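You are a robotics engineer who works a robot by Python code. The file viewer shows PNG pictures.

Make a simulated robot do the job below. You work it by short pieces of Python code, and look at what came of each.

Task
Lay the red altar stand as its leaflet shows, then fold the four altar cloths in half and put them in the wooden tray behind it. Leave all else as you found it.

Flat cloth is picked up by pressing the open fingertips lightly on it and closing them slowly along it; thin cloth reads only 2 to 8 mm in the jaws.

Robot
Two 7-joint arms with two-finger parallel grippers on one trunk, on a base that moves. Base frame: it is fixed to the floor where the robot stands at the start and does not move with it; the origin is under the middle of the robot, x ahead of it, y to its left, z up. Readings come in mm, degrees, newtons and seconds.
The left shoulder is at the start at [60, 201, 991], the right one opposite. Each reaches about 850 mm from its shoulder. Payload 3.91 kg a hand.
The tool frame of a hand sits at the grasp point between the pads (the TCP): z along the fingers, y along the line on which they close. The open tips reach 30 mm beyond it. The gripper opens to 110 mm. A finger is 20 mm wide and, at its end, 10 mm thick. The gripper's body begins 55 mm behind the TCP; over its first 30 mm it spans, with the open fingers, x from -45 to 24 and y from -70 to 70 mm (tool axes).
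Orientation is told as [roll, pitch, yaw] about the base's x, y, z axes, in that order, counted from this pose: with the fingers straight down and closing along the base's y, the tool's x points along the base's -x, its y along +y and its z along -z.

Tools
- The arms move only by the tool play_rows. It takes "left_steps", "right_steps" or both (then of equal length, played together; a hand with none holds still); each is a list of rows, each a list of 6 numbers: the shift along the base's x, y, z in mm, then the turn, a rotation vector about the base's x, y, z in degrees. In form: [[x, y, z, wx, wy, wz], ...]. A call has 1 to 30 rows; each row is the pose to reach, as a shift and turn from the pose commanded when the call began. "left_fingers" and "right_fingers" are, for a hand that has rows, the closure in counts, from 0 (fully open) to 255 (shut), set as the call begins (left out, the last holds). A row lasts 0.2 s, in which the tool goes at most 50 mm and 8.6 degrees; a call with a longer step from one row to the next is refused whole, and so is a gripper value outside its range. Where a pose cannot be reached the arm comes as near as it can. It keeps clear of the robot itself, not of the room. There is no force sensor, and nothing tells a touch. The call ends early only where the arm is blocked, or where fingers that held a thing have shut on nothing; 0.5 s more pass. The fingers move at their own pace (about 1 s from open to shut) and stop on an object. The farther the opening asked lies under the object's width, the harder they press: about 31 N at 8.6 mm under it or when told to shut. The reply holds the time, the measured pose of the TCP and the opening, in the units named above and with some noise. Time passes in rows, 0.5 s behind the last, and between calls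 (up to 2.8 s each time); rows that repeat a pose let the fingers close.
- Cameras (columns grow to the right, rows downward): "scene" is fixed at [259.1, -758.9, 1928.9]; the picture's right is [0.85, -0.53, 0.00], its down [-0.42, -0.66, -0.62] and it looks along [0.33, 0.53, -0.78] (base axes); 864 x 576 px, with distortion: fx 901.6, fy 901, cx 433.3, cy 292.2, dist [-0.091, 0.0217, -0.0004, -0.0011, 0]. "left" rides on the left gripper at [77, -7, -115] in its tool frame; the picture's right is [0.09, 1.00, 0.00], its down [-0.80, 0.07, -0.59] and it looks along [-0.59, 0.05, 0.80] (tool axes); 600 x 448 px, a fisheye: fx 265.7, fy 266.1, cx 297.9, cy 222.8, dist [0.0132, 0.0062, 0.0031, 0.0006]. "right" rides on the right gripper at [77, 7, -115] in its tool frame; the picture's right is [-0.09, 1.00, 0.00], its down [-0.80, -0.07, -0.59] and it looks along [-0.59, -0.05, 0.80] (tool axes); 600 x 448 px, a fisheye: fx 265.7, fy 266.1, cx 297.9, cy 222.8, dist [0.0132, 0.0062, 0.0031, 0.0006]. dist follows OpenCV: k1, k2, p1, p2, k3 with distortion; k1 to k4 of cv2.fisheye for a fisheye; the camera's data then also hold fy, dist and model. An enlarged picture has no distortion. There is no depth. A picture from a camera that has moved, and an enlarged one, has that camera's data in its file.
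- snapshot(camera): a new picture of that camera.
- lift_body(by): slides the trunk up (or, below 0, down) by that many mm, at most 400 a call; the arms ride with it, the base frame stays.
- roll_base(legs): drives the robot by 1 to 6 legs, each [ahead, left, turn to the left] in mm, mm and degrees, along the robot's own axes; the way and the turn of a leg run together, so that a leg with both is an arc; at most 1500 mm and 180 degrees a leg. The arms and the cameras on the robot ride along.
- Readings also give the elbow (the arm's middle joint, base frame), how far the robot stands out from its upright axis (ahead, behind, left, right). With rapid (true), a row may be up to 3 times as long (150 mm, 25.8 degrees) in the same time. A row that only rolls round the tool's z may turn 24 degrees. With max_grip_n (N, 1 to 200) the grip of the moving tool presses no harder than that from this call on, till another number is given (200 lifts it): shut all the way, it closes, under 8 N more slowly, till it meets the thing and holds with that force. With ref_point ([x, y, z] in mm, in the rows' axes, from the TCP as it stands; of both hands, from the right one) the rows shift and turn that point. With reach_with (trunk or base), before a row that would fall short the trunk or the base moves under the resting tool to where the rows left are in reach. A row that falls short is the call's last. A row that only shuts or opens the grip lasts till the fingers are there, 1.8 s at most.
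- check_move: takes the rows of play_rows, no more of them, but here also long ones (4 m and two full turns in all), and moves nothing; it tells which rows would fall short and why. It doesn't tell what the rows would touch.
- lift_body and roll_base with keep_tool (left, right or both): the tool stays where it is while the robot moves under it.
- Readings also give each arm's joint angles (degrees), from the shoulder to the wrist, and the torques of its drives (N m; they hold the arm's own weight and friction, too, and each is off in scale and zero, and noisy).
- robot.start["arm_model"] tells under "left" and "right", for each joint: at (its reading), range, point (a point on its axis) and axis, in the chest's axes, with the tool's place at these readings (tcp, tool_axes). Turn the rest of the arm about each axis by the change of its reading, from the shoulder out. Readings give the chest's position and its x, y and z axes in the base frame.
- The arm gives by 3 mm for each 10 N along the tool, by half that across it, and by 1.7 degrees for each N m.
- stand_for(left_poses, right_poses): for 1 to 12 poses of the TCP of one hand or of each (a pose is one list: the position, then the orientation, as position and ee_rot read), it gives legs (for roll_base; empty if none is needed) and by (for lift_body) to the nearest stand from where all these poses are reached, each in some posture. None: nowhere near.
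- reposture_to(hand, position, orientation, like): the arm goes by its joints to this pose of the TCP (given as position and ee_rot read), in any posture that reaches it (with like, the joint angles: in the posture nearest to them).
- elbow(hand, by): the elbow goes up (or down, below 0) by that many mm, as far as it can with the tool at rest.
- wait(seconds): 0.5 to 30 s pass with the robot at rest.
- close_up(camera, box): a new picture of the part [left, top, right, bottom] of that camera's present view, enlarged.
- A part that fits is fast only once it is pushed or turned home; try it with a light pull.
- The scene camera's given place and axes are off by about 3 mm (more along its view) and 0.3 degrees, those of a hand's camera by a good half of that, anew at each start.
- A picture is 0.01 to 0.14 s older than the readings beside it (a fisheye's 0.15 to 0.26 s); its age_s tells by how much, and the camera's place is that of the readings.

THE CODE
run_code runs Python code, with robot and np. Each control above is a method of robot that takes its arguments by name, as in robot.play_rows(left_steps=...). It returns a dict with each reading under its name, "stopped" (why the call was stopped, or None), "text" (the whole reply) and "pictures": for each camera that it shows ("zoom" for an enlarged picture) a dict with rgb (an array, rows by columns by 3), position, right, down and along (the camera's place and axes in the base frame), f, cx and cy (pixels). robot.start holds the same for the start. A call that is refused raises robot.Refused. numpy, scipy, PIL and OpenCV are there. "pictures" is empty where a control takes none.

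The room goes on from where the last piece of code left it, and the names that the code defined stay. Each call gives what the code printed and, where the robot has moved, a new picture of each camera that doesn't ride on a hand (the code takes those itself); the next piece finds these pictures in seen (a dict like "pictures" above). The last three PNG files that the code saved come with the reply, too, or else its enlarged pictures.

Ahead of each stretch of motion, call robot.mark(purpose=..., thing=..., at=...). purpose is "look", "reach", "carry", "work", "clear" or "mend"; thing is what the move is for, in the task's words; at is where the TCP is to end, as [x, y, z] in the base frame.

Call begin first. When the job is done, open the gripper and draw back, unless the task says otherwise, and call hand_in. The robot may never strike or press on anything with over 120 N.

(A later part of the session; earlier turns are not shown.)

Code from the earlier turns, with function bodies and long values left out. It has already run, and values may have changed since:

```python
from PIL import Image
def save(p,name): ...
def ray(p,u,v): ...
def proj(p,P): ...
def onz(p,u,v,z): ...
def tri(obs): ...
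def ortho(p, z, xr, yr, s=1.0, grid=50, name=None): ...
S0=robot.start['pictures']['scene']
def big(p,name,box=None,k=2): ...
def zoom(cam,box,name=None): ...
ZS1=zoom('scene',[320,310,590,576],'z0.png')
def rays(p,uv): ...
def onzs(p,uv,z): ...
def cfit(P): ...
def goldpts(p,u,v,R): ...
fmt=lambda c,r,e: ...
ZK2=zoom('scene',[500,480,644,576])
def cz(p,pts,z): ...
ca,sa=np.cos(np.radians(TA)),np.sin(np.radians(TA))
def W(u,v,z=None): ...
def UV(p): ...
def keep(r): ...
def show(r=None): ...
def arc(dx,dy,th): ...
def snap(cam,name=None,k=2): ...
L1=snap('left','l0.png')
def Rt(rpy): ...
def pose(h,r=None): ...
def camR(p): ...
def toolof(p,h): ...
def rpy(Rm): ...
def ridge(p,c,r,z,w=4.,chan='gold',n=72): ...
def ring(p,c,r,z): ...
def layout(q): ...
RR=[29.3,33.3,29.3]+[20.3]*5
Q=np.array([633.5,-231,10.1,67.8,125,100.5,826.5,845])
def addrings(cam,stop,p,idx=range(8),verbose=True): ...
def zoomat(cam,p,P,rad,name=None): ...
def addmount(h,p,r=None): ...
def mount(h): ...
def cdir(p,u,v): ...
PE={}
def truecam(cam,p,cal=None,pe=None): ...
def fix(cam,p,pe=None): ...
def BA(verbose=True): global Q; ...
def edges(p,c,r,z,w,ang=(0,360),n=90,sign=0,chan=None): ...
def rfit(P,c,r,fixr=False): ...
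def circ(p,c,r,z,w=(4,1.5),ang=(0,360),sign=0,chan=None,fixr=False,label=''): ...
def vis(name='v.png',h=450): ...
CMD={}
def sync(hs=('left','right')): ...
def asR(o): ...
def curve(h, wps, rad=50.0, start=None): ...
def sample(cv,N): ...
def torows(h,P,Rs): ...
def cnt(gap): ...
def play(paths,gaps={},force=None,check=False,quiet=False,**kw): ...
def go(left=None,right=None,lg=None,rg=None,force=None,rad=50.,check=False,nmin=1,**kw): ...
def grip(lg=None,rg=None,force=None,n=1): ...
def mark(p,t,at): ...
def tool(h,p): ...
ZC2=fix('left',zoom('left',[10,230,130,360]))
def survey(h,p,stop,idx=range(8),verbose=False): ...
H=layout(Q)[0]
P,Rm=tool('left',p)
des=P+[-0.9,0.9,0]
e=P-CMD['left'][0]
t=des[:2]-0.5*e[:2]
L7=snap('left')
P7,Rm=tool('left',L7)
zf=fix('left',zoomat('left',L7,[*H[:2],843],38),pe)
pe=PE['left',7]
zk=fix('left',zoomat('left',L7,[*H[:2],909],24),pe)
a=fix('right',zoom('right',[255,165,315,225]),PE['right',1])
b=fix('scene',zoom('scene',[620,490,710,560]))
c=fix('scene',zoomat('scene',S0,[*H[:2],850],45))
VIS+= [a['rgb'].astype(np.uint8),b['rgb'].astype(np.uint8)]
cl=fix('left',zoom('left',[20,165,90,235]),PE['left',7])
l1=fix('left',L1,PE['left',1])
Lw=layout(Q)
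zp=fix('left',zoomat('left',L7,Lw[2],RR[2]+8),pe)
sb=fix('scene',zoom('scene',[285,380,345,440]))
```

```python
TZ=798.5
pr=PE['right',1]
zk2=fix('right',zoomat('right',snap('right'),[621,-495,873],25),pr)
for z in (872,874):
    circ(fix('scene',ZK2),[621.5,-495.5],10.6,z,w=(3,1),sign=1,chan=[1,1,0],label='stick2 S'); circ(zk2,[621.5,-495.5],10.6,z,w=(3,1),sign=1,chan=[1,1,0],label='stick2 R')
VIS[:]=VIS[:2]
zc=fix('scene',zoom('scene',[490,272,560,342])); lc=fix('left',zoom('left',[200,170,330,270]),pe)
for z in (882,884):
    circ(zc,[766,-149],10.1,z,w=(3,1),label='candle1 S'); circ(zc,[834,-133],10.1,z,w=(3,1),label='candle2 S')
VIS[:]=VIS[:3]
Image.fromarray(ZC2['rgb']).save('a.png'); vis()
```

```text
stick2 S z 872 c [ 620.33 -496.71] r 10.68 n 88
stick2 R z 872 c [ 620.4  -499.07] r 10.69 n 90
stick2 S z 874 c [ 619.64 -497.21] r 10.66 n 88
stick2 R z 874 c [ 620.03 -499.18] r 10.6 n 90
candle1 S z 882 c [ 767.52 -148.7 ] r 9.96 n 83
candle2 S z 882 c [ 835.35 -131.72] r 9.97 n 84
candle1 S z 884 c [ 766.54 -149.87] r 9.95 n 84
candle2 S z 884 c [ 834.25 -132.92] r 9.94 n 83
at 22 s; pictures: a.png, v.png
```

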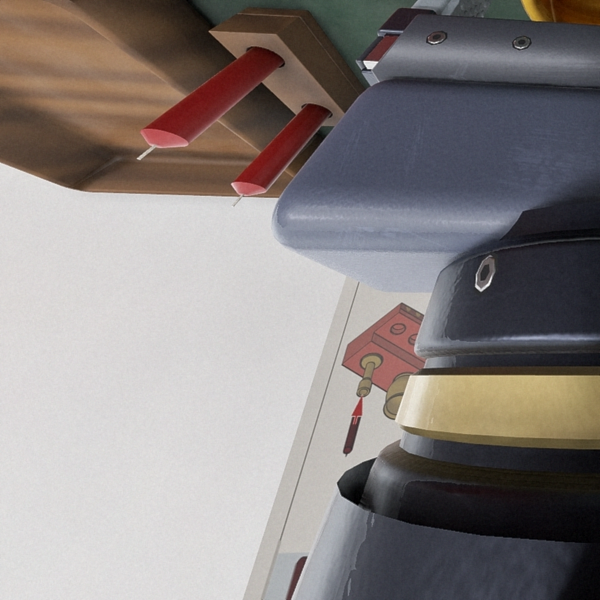

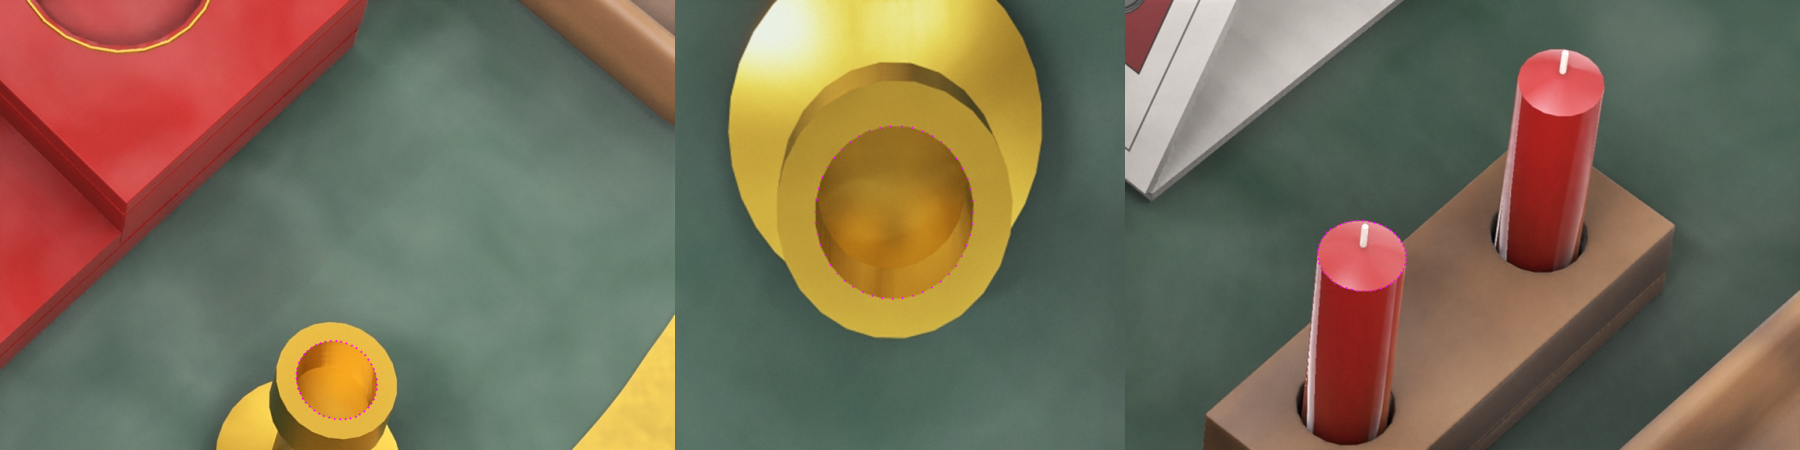

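```python
s0=fix('scene',S0)
def onv(p,u_,v_,V):
    o,d=ray(p,u_,v_); n=np.array([-sa,ca,0]); return o+d*(V-o@n)/(d@n)
BR=onz(s0,476,302.5,TZ); BL=onz(s0,307.5,169,TZ); BK=onz(s0,555,239,TZ); print('BR',UV(BR),'BL',UV(BL),'back',UV(BK))
X=onv(s0,556,133,UV(BR)[1]); print('TR',UV(X),X[2]); X=onv(s0,362,10,UV(BL)[1]); print('TL',UV(X),X[2])
print('candles',UV([766.8,-149.6]),UV([834.5,-132.6]))
# gripper body width from the hand picture: widest corner, assuming tool x about 20
p=fix('left',L1); P,Rm=tool('left',L1)
for u_,v_ in ((83,368),(510,375),(108,300),(483,308)):
    o,d=ray(p,u_,v_); o=Rm.T@(o-P); d=Rm.T@d; print([(o+d*(x-o[0])/d[0]).round() for x in (24,15)])
for yaw in (13,103):
    go(right=[([760,-300,1000],yaw),([834.5,-132.6,930],yaw),([834.5,-132.6,870],yaw)],check=True)
```

```text
BR [ 741.1 -229.7] BL [745.8 190.4] back [ 932.4 -230.6]
TR [ 893.8 -229.7] 1057.440836571871
TL [897.7 190.4] 1057.8378033648
candles [ 713.5 -318.3] [ 783.3 -316.9]
[array([ 24., -50., -99.]), array([ 15., -57., -97.])]
[array([ 24.,  50., -98.]), array([ 15.,  60., -96.])]
[array([ 24., -52., -80.]), array([ 15., -60., -74.])]
[array([ 24.,  51., -76.]), array([ 15.,  61., -70.])]
every row is in reach
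every row is in reach
at 22 s; pictures: scene
```

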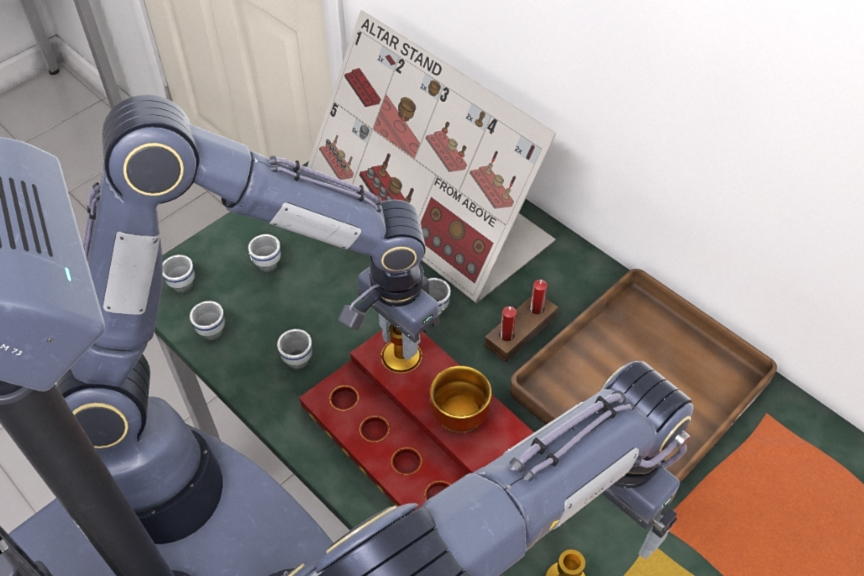

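```python
c0=CMD['left'][0]
mark('clear','left candlestick',[c0[0],c0[1],900]); go(left=[([c0[0],c0[1],900],None,3)],lg=52,nmin=2)
K2=np.array([619.3,-498.4]); C1=np.array([766.6,-150.2])
mark('reach','right candlestick',[*K2,864])
go(left=[([c0[0],c0[1],975],13),([*C1,965],13),([*C1,872],13,22)],right=[([*K2,945],13),([*K2,864],13,22)],rg=60,rad=35)
L8=snap('left','l0.png'); addmount('left',L8); R8=snap('right','r0.png'); addmount('right',R8)
zk=fix('right',zoomat('right',R8,[*K2,873],24)); circ(zk,K2,10.6,873,sign=1,chan=[1,1,0],label='stick2'); 
zc=fix('left',zoomat('left',L8,[*C1,883],22)); circ(zc,C1,10,883.5,label='candle'); vis(h=600)
```

```text
left rows 2 at [606.1, -109.9, 900.8] [0.0, 0.2, 13.0] err [-0.2 -1.1  0.8] gap 52.7 tq [-4.04, -11.86, 1.82, -4.73, 0.02, -0.01, -0.11] t 22.5
left rows 11 at [766.6, -151.2, 873.1] [0.0, 0.2, 13.0] err [ 0.  -1.   1.1] gap 52.7 tq [-6.49, -18.67, 1.46, -5.34, 0.0, -0.08, -0.06] t 25.6
right rows 11 at [619.1, -498.6, 863.9] [-0.1, 0.0, 12.7] err [-0.2 -0.2 -0.1] gap 60.5 tq [-3.35, -8.83, 1.47, -3.98, 0.05, -0.08, -0.06] t 25.6
stick2 z 873 c [ 619.11 -497.63] r 10.61 n 85
candle z 883.5 c [ 766.92 -149.94] r 9.82 n 81
at 26 s; pictures: scene, l0.png, r0.png, v.png
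```

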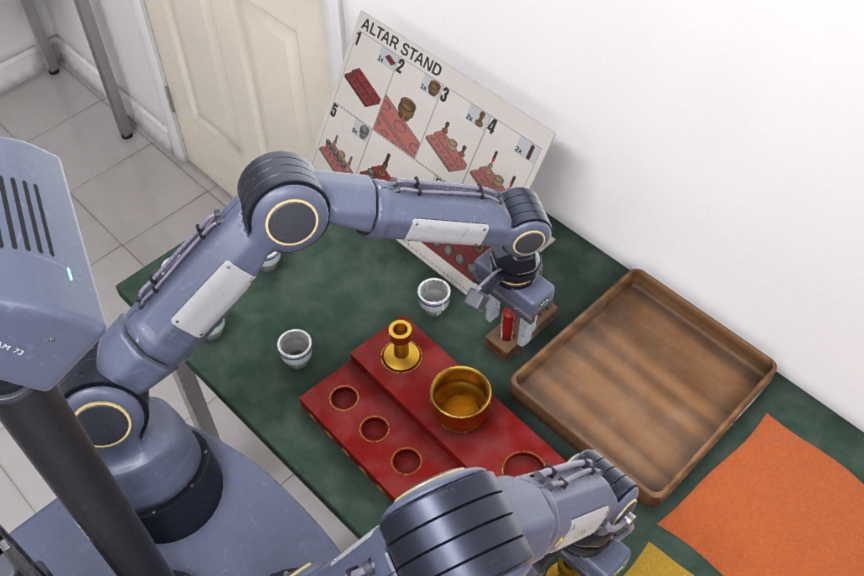

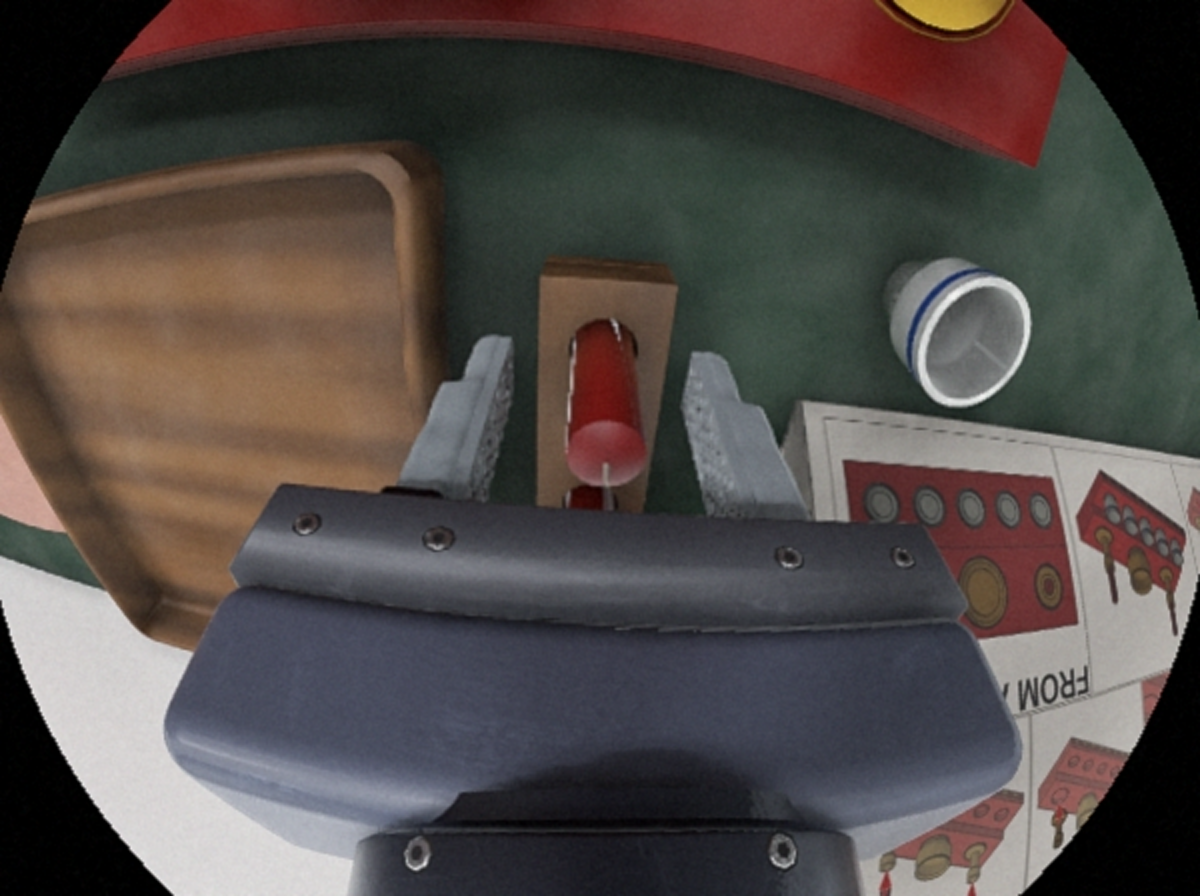

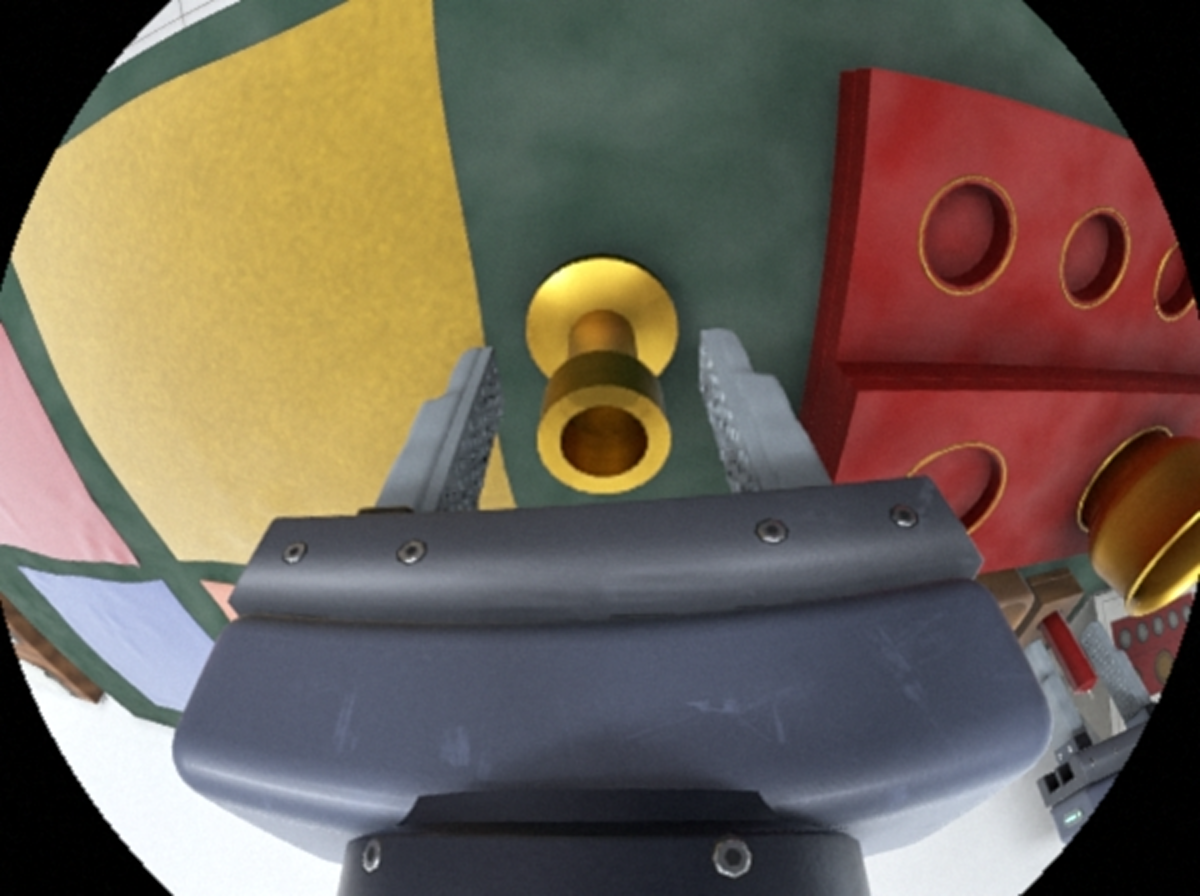

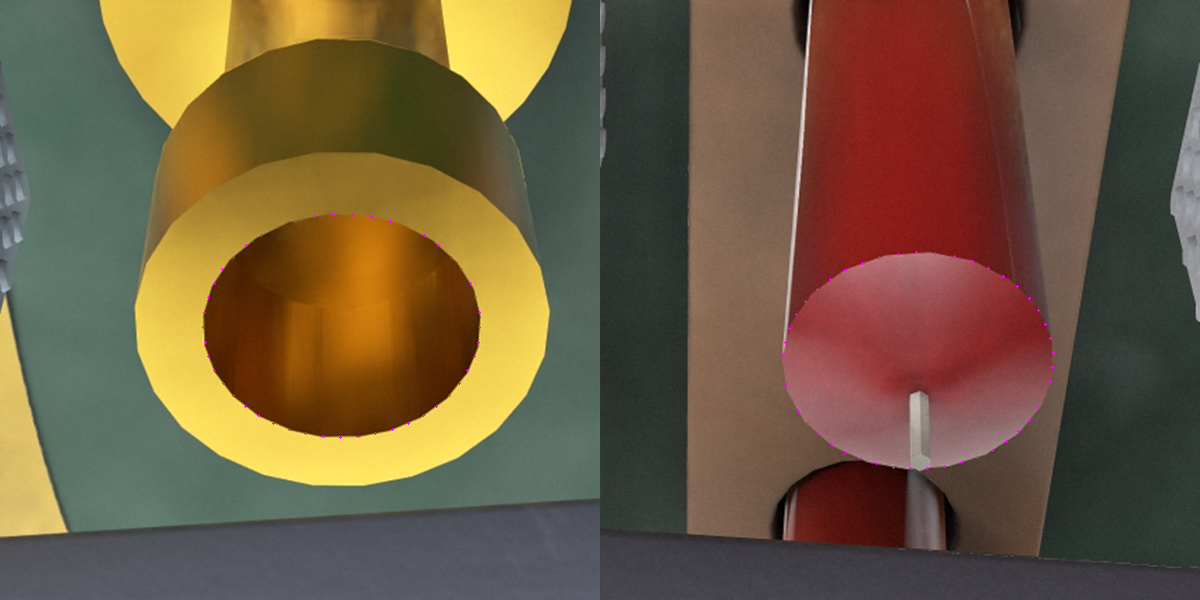

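```python
P8,_=tool('right',R8)
grip(rg=0,force=28)
H=layout(Q)[2]; t=H[:2]+[-0.5,0.3]
mark('carry','right candlestick',[*t,899])
go(right=[([*K2,930],13),([*t,930],13),([*t,913],13,15)],rad=30)
R9=snap('right','r0.png'); addmount('right',R9)
survey('right',R9,9,[4,5,6,7]); BA(False); pe=PE['right',9]; P,Rm=tool('right',R9); print('tool',P.round(2),(P+pe[:3]).round(2),pe.round(2)); H=layout(Q)[2]; print(H)
dz=P[2]+pe[2]-P8[2]
zk=fix('right',zoomat('right',R9,[*H[:2],873+dz],24),pe); zf=fix('right',zoomat('right',R9,[*H[:2],809+dz],36),pe)
circ(zk,H[:2],10.6,873+dz,sign=1,chan=[1,1,0],label='socket'); cf,_=circ(zf,H[:2],25.8,809+dz,w=(2.5,1),ang=(110,280),sign=-1,chan=[1,1,0],label='foot',fixr=True); vis()
```

```text
right rows 1 at [619.4, -498.5, 864.3] [0.0, 0.2, 12.8] err [ 0.1 -0.1  0.3] gap 31.3 tq [-3.5, -8.2, 1.71, -4.26, 0.01, -0.08, -0.08] t 26.6
right rows 7 at [651.4, -353.9, 913.3] [0.0, 0.1, 12.7] err [-0.6 -0.2  0.3] gap 31.3 tq [-4.32, -10.95, 1.92, -5.36, 0.08, -0.03, -0.12] t 28.4
rings [4, 5, 6, 7]
tool [ 651.56 -353.81  913.28] [ 651.73 -353.05  915.  ] [0.18 0.76 1.72 0.12 0.01 0.  ]
[ 652.53463199 -354.41970025  842.10443583]
socket z 924.2 c [ 652.1 -353.1] r 10.58 n 90
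foot z 860.2 c [ 651.94 -352.41] r 25.8 n 86
at 28 s; pictures: scene, r0.png, v.png
```

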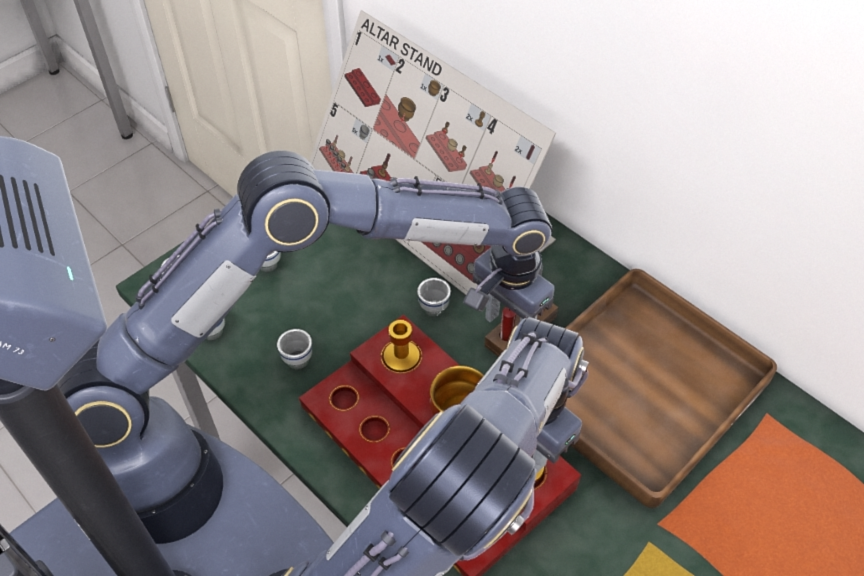

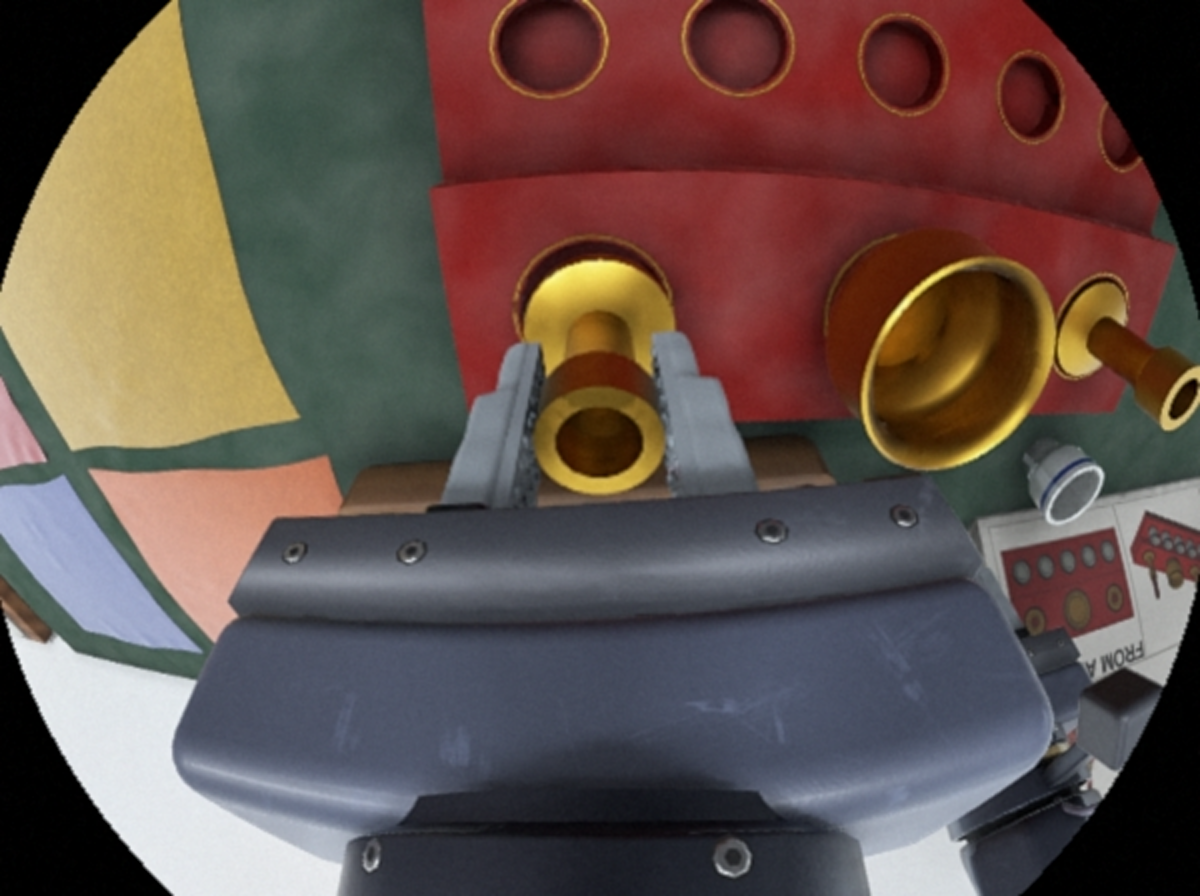

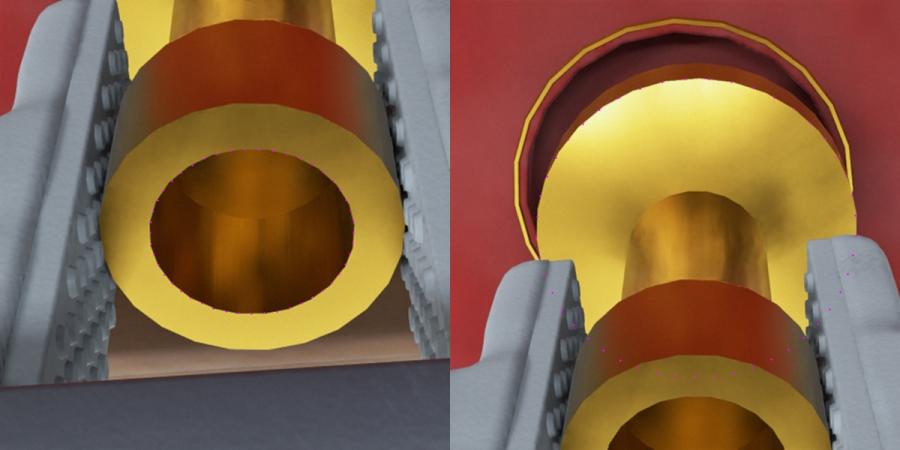

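```python
def ringarc(p,H,r):
    pts=ridge(p,H[:2],r,H[2],3.,n=120); c,_,n=rfit(pts,H[:2],r,True); return c,n
hc,n=ringarc(zf,H,29.3); print(hc.round(2),n)
hc=(hc+H[:2])/2
des=P[:2]+hc-cf; e=P-CMD['right'][0]; t=des-0.5*e[:2]; print('shift',(hc-cf).round(2))
assert np.linalg.norm(hc-H[:2])<0.6
mark('carry','right candlestick',[*t,898]); go(right=[([*t,909.5],None,6),([*t,898],None,6)],rad=2)
R10=snap('right'); P10,Rm=tool('right',R10); print(P10.round(2),'wanted',des.round(2))
zf=fix('right',zoomat('right',R10,[*H[:2],845],40,'z0.png'),pe)
```

```text
[ 652.14 -354.51] 65
shift [ 0.39 -2.06]
right rows 3 at [652.4, -355.4, 900.2] [0.0, 0.1, 12.7] err [0.2 0.4 2.2] gap 31.3 tq [-4.22, -9.97, 1.36, -4.53, -0.08, -0.09, -0.05] t 29.3
[ 652.48 -355.31  900.29] wanted [ 651.95 -355.87]
at 29 s; pictures: scene, z0.png
```

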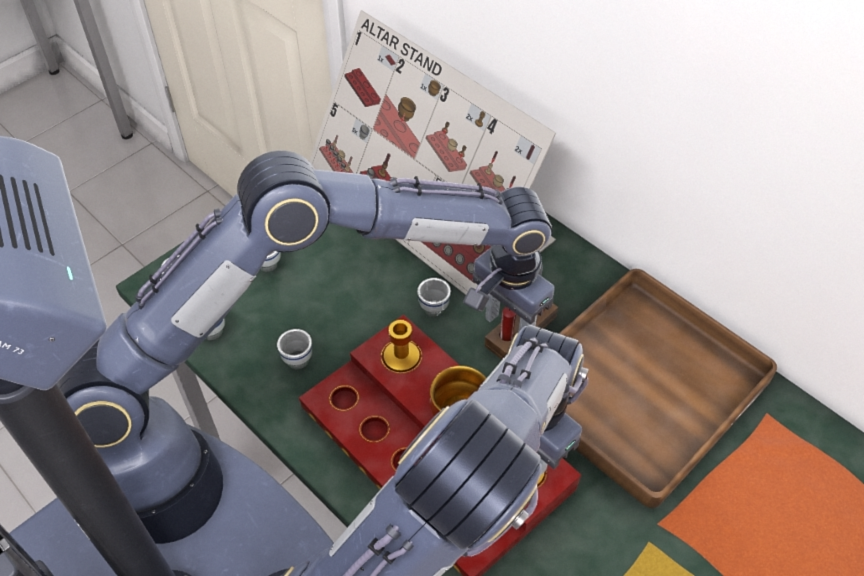

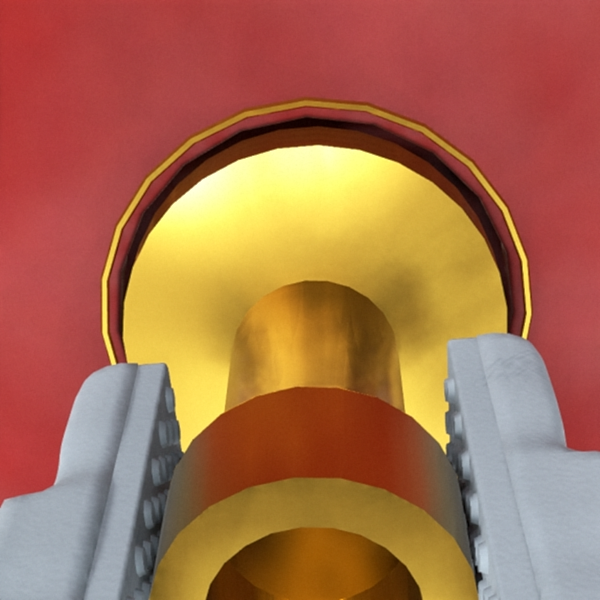

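```python
c0=CMD['right'][0]
mark('clear','right candlestick',[c0[0]+10,c0[1]-15,985]); go(right=[([c0[0],c0[1],900],None,3)],rg=52,nmin=2)
go(right=[([c0[0],c0[1],960],13),([c0[0]+10,c0[1]-15,985],13)],rad=20)
sk=fix('scene',zoomat('scene',S0,[*layout(Q)[0][:2],905],28)); 
for z in (909,910): circ(sk,layout(Q)[0][:2],10.6,z,w=(3,1),sign=1,chan=[1,1,0],label='socket S')
VIS.clear()
PC1,_=tool('left',snap('left'))
mark('reach','left candle',CMD['left'][0]); grip(lg=0,force=25)
c0=CMD['left'][0]; t=np.array([607.3,-108.3])
mark('carry','left candle',[*t,964])
go(left=[([c0[0],c0[1],905],13,20),([c0[0],c0[1],1002],13),([*t,1002],13),([*t,988],13,12)],rad=35)
L11=snap('left','l0.png'); addmount('left',L11)
za=zoom('left',[255,125,345,250],'z0.png'); zs=zoomat('scene',S0,[*t,920],35,'z1.png')
```

```text
right rows 2 at [652.3, -355.6, 900.2] [0.0, 0.1, 12.7] err [0.1 0.2 0.2] gap 52.4 tq [-4.14, -9.9, 2.05, -4.9, 0.14, -0.05, -0.12] t 30.1
right rows 4 at [662.5, -370.8, 986.0] [0.0, 0.2, 12.7] err [0.3 0.  1. ] gap 52.4 tq [-4.19, -8.27, 2.02, -5.36, 0.01, -0.11, -0.06] t 31.5
socket S z 909 c [ 607.58 -109.61] r 10.66 n 90
socket S z 910 c [ 607.24 -110.25] r 10.65 n 90
left rows 1 at [766.2, -151.2, 872.9] [-0.1, 0.2, 13.0] err [-0.4 -1.   0.9] gap 19.0 tq [-7.01, -18.78, 1.76, -5.08, 0.08, -0.23, 0.0] t 32.8
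left rows 10 at [606.9, -108.6, 988.5] [-0.1, 0.3, 13.1] err [-0.4 -0.3  0.5] gap 19.0 tq [-3.96, -10.86, 1.93, -5.02, -0.03, -0.18, -0.07] t 35.2
at 35 s; pictures: scene, l0.png, z0.png, z1.png
```

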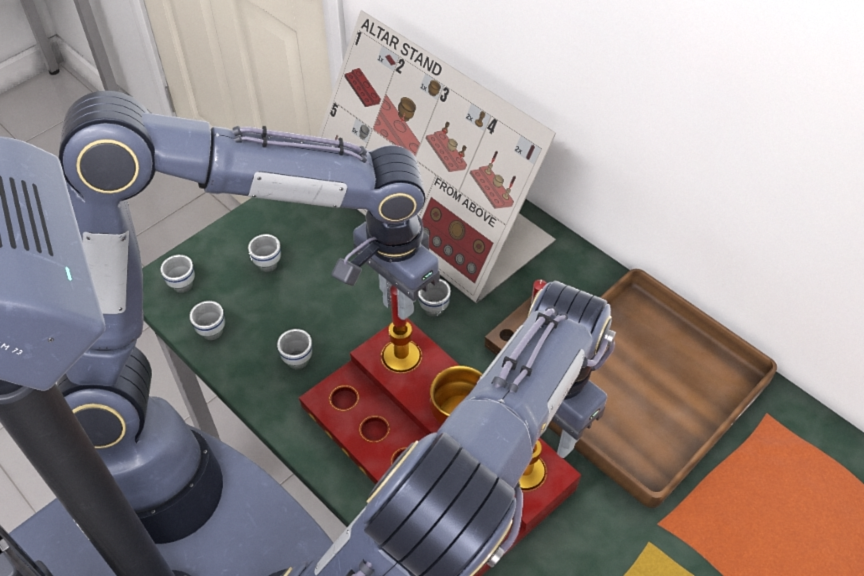

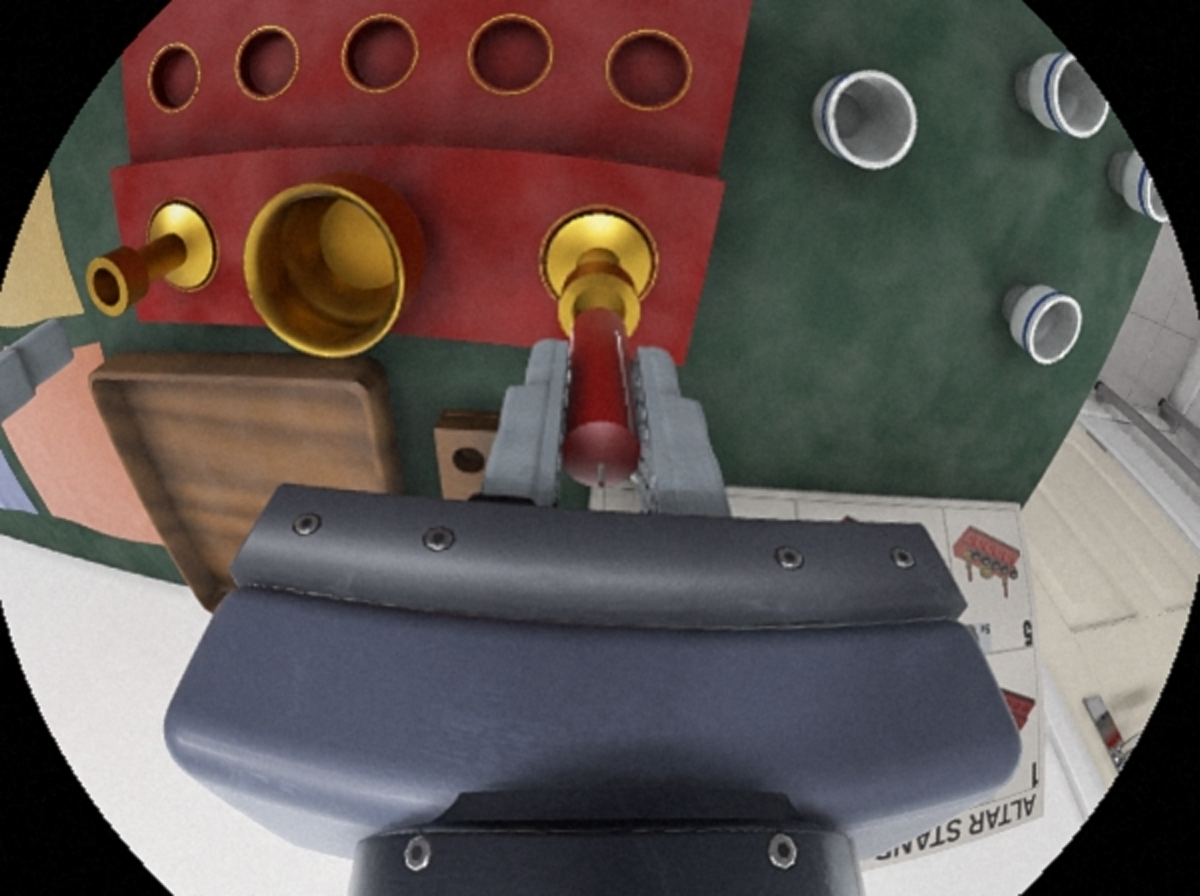

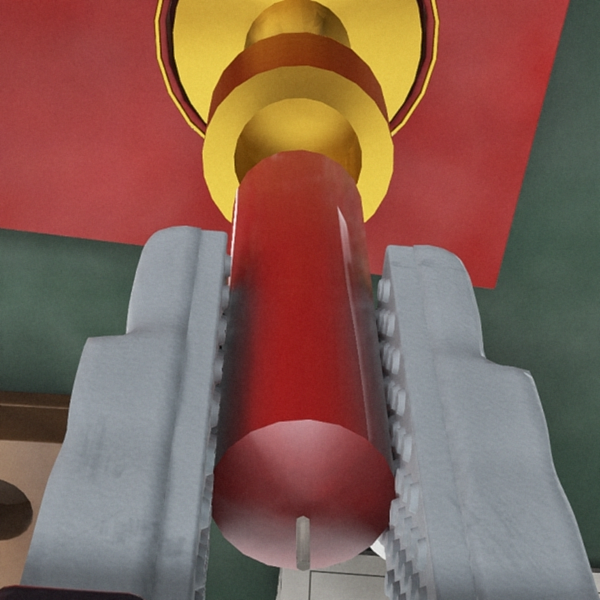

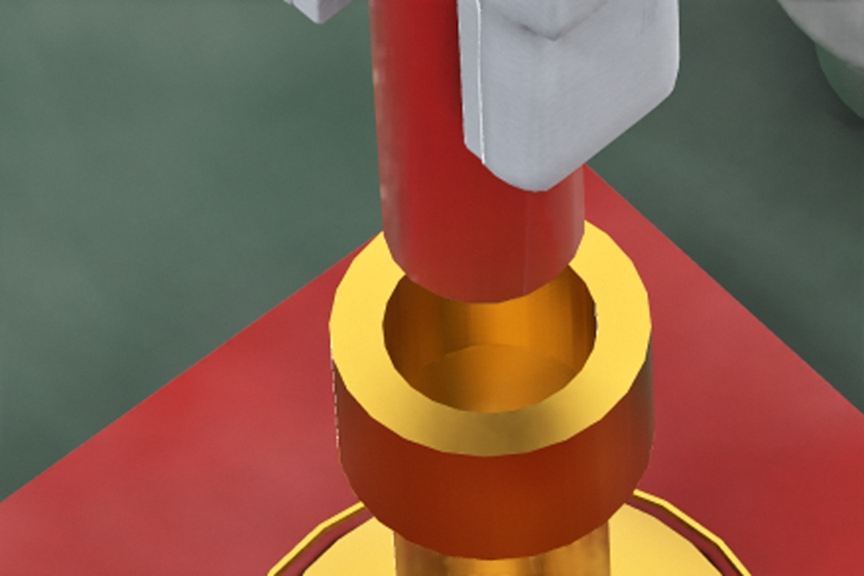

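```python
survey('left',L11,11,[3,4,5,6,7]); BA(False); pe=PE['left',11]; print(pe.round(2),Q.round(2))
a=fix('left',zoom('left',[270,128,330,188]),pe); s=fix('scene',zs); at=fix('left',za,pe)
zS=909.8
sa_,_=circ(a,t,15.85,zS,w=(2,0.8),ang=(110,280),fixr=True,label='top L'); circ(a,t,10.62,zS,w=(2,0.8),ang=(125,265),fixr=True,label='socket L')
ss_,_=circ(s,t,10.62,zS,w=(2,0.8),ang=(130,340),fixr=True,label='socket S')
for z in (925,927,929):
    cl,_=circ(a,t,9.9,z,w=(2.5,0.8),ang=(130,260),fixr=True,label='end L'); cs,_=circ(s,t,9.9,z,w=(2.5,0.8),ang=(170,310),fixr=True,label='end S')
    print('   rel L',(cl-sa_).round(2),'rel S',(cs-ss_).round(2))
P,Rm=tool('left',L11); print('tool',(P+pe[:3]).round(2)); circ(at,t,9.85,P[2]+pe[2]+10.5,w=(2,0.8),label='candle top')
VIS[:]=[VIS[i] for i in (0,2,5,6,9)]; vis()
```

```text
rings [3, 4, 5, 6, 7]
[ 0.07  0.21  1.25 -0.05 -0.01 -0.  ] [ 629.96 -231.65   10.38   67.87  124.8    99.97  822.19  842.06]
top L z 909.8 c [ 607.12 -108.93] r 15.85 n 81
socket L z 909.8 c [ 607.03 -108.94] r 10.62 n 88
socket S z 909.8 c [ 607.22 -110.28] r 10.62 n 90
end L z 925 c [ 608.87 -108.38] r 9.9 n 87
end S z 925 c [ 607.9  -108.82] r 9.9 n 88
   rel L [1.75 0.54] rel S [0.68 1.46]
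end L z 927 c [ 608.16 -108.63] r 9.9 n 86
end S z 927 c [ 607.22 -110.1 ] r 9.9 n 89
   rel L [1.04 0.29] rel S [0.   0.18]
end L z 929 c [ 607.45 -108.88] r 9.9 n 86
end S z 929 c [ 606.54 -111.37] r 9.9 n 89
   rel L [0.33 0.05] rel S [-0.68 -1.09]
tool [ 606.96 -108.46  989.71]
candle top z 1000.2 c [ 607.78 -108.39] r 9.84 n 73
at 35 s; pictures: v.png
```

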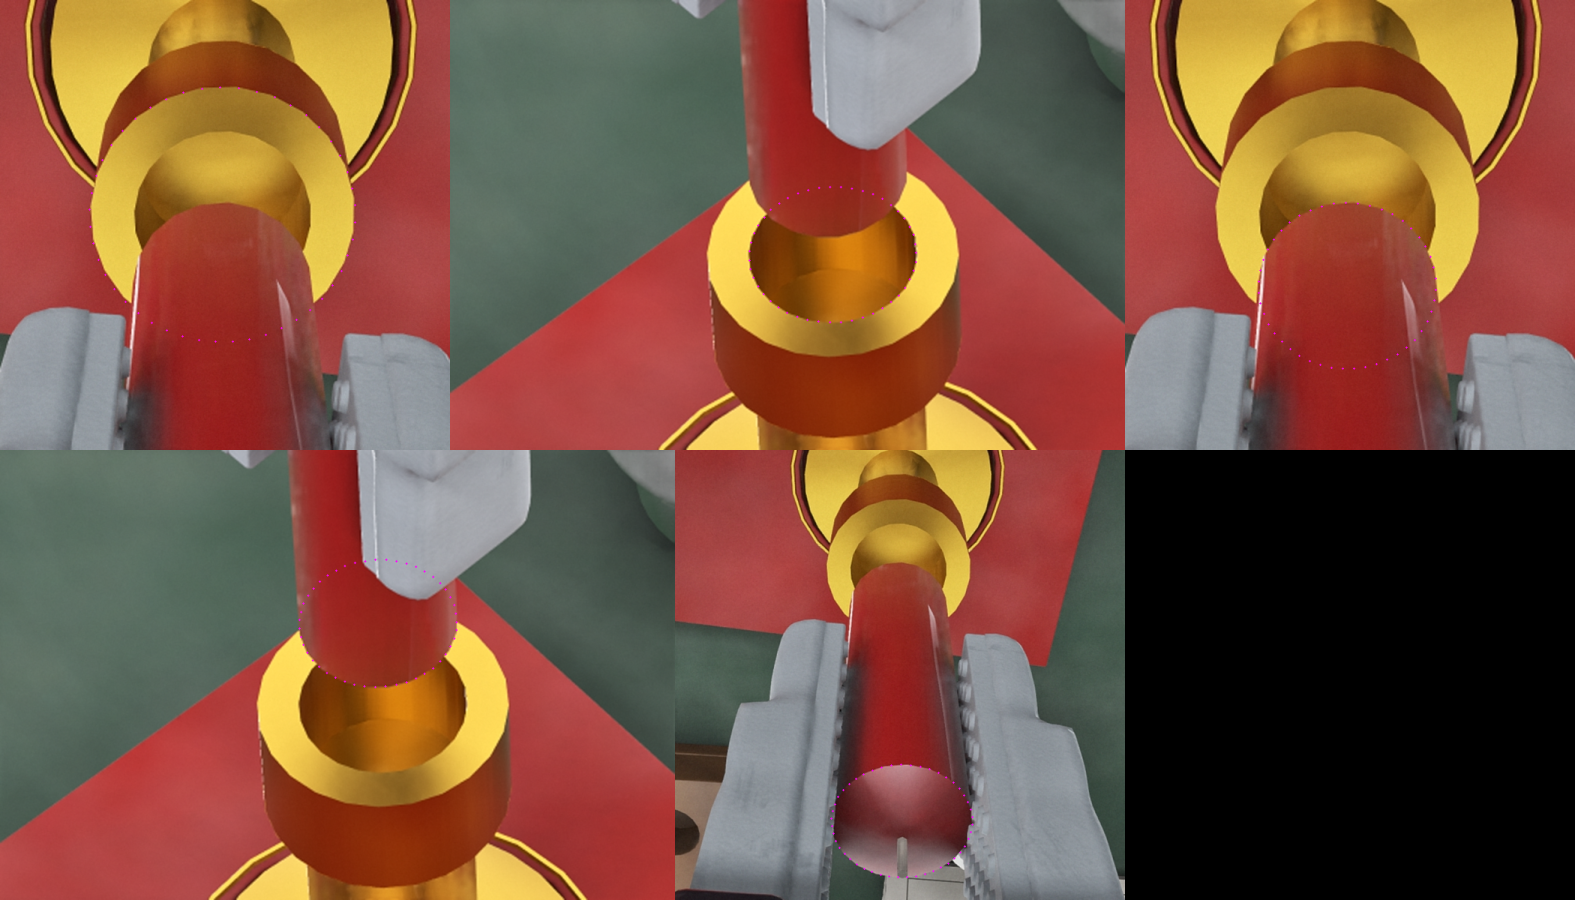

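```python
t=CMD['left'][0][:2]+[-0.4,-0.15]
go(left=[([*t,978],None,8),([*t,965],None,6)],rad=2)
p=snap('left'); print(tool('left',p)[0].round(2))
zoomat('scene',S0,[*t,915],35,'z1.png');
```

```text
left rows 4 at [606.5, -108.7, 965.9] [-0.1, 0.3, 13.0] err [-0.4 -0.2  0.9] gap 19.0 tq [-4.09, -10.72, 1.76, -5.03, -0.06, -0.16, -0.02] t 36.3
[ 606.45 -108.74  966.04]
at 36 s; pictures: scene, z1.png
```

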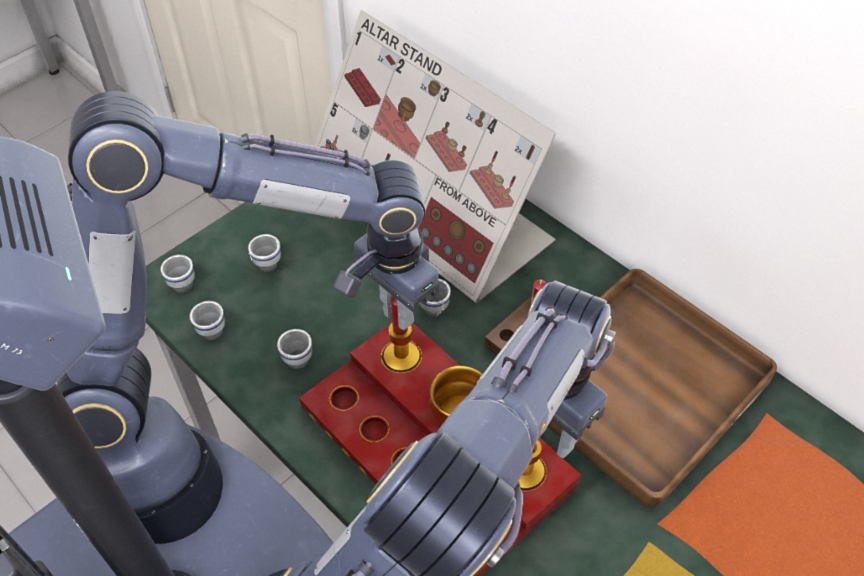

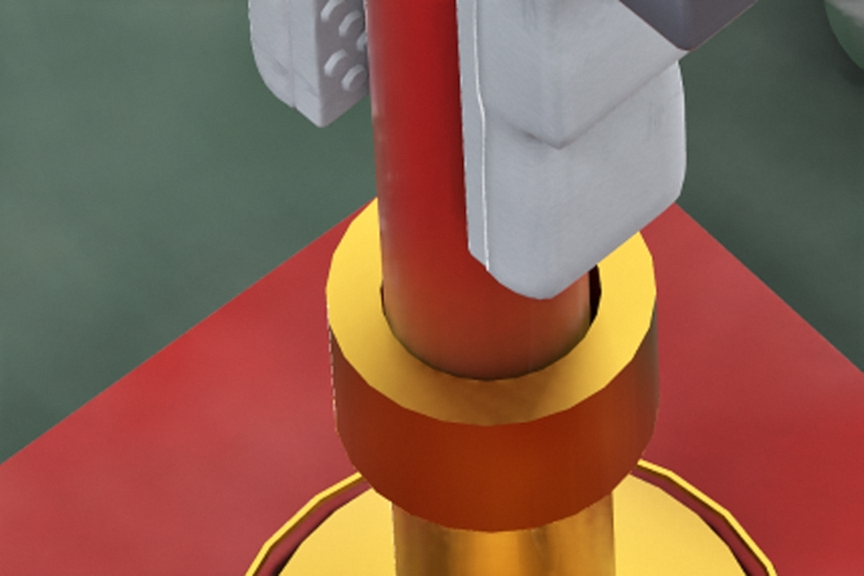

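```python
mark('work','left candle',[*t,952]); go(left=[([*t,952],None,5)])
p=snap('left'); P,_=tool('left',p); print(P.round(2))
at=fix('left',zoomat('left',p,[*t,P[2]+11],20),pe); circ(at,t,9.85,P[2]+pe[2]+10.5,w=(2,0.8),label='candle top'); VIS.clear()
zoomat('scene',S0,[*t,905],45,'z1.png');
```

```text
left rows 3 at [606.4, -109.0, 956.6] [-0.1, 0.2, 13.0] err [-0.5 -0.5  4.6] gap 19.0 tq [-2.68, -6.99, 1.2, -3.15, -0.07, -0.28, -0.1] t 37.2
[ 606.4  -109.06  956.57]
candle top z 968.3 c [ 607.28 -108.77] r 9.85 n 77
at 37 s; pictures: scene, z1.png
```

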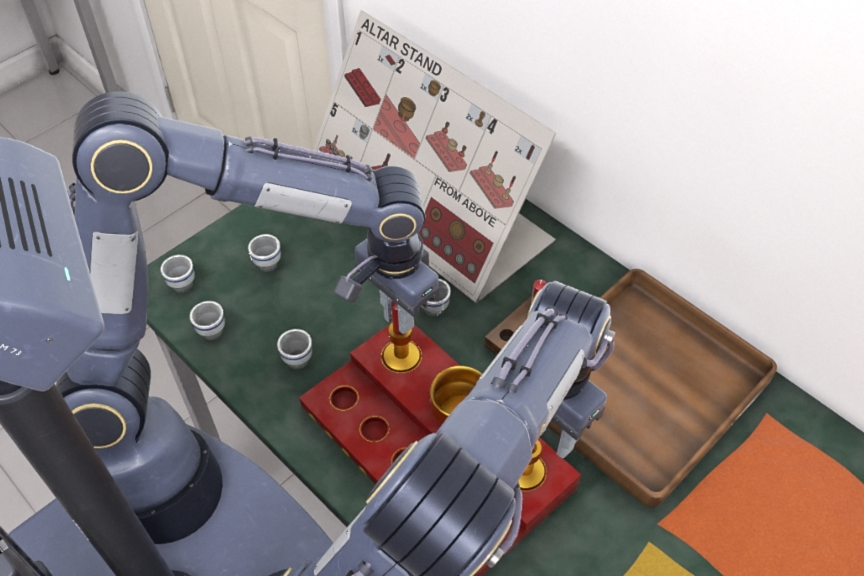

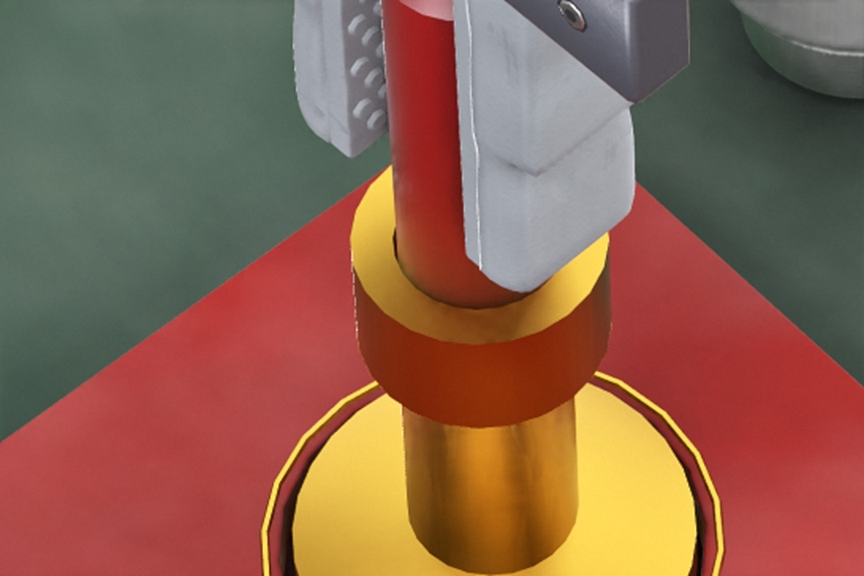

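```python
zb=fix('scene',zoom('scene',[480,318,535,362])); Image.fromarray(zb['rgb']).save('a.png')
pr_=snap('right'); big(pr_,'r0.png')
zb2=fix('right',zoomat('right',pr_,[760,-150,815],40)); Image.fromarray(zb2['rgb']).save('b.png')
```

```text
at 37 s; pictures: a.png, r0.png, b.png
```

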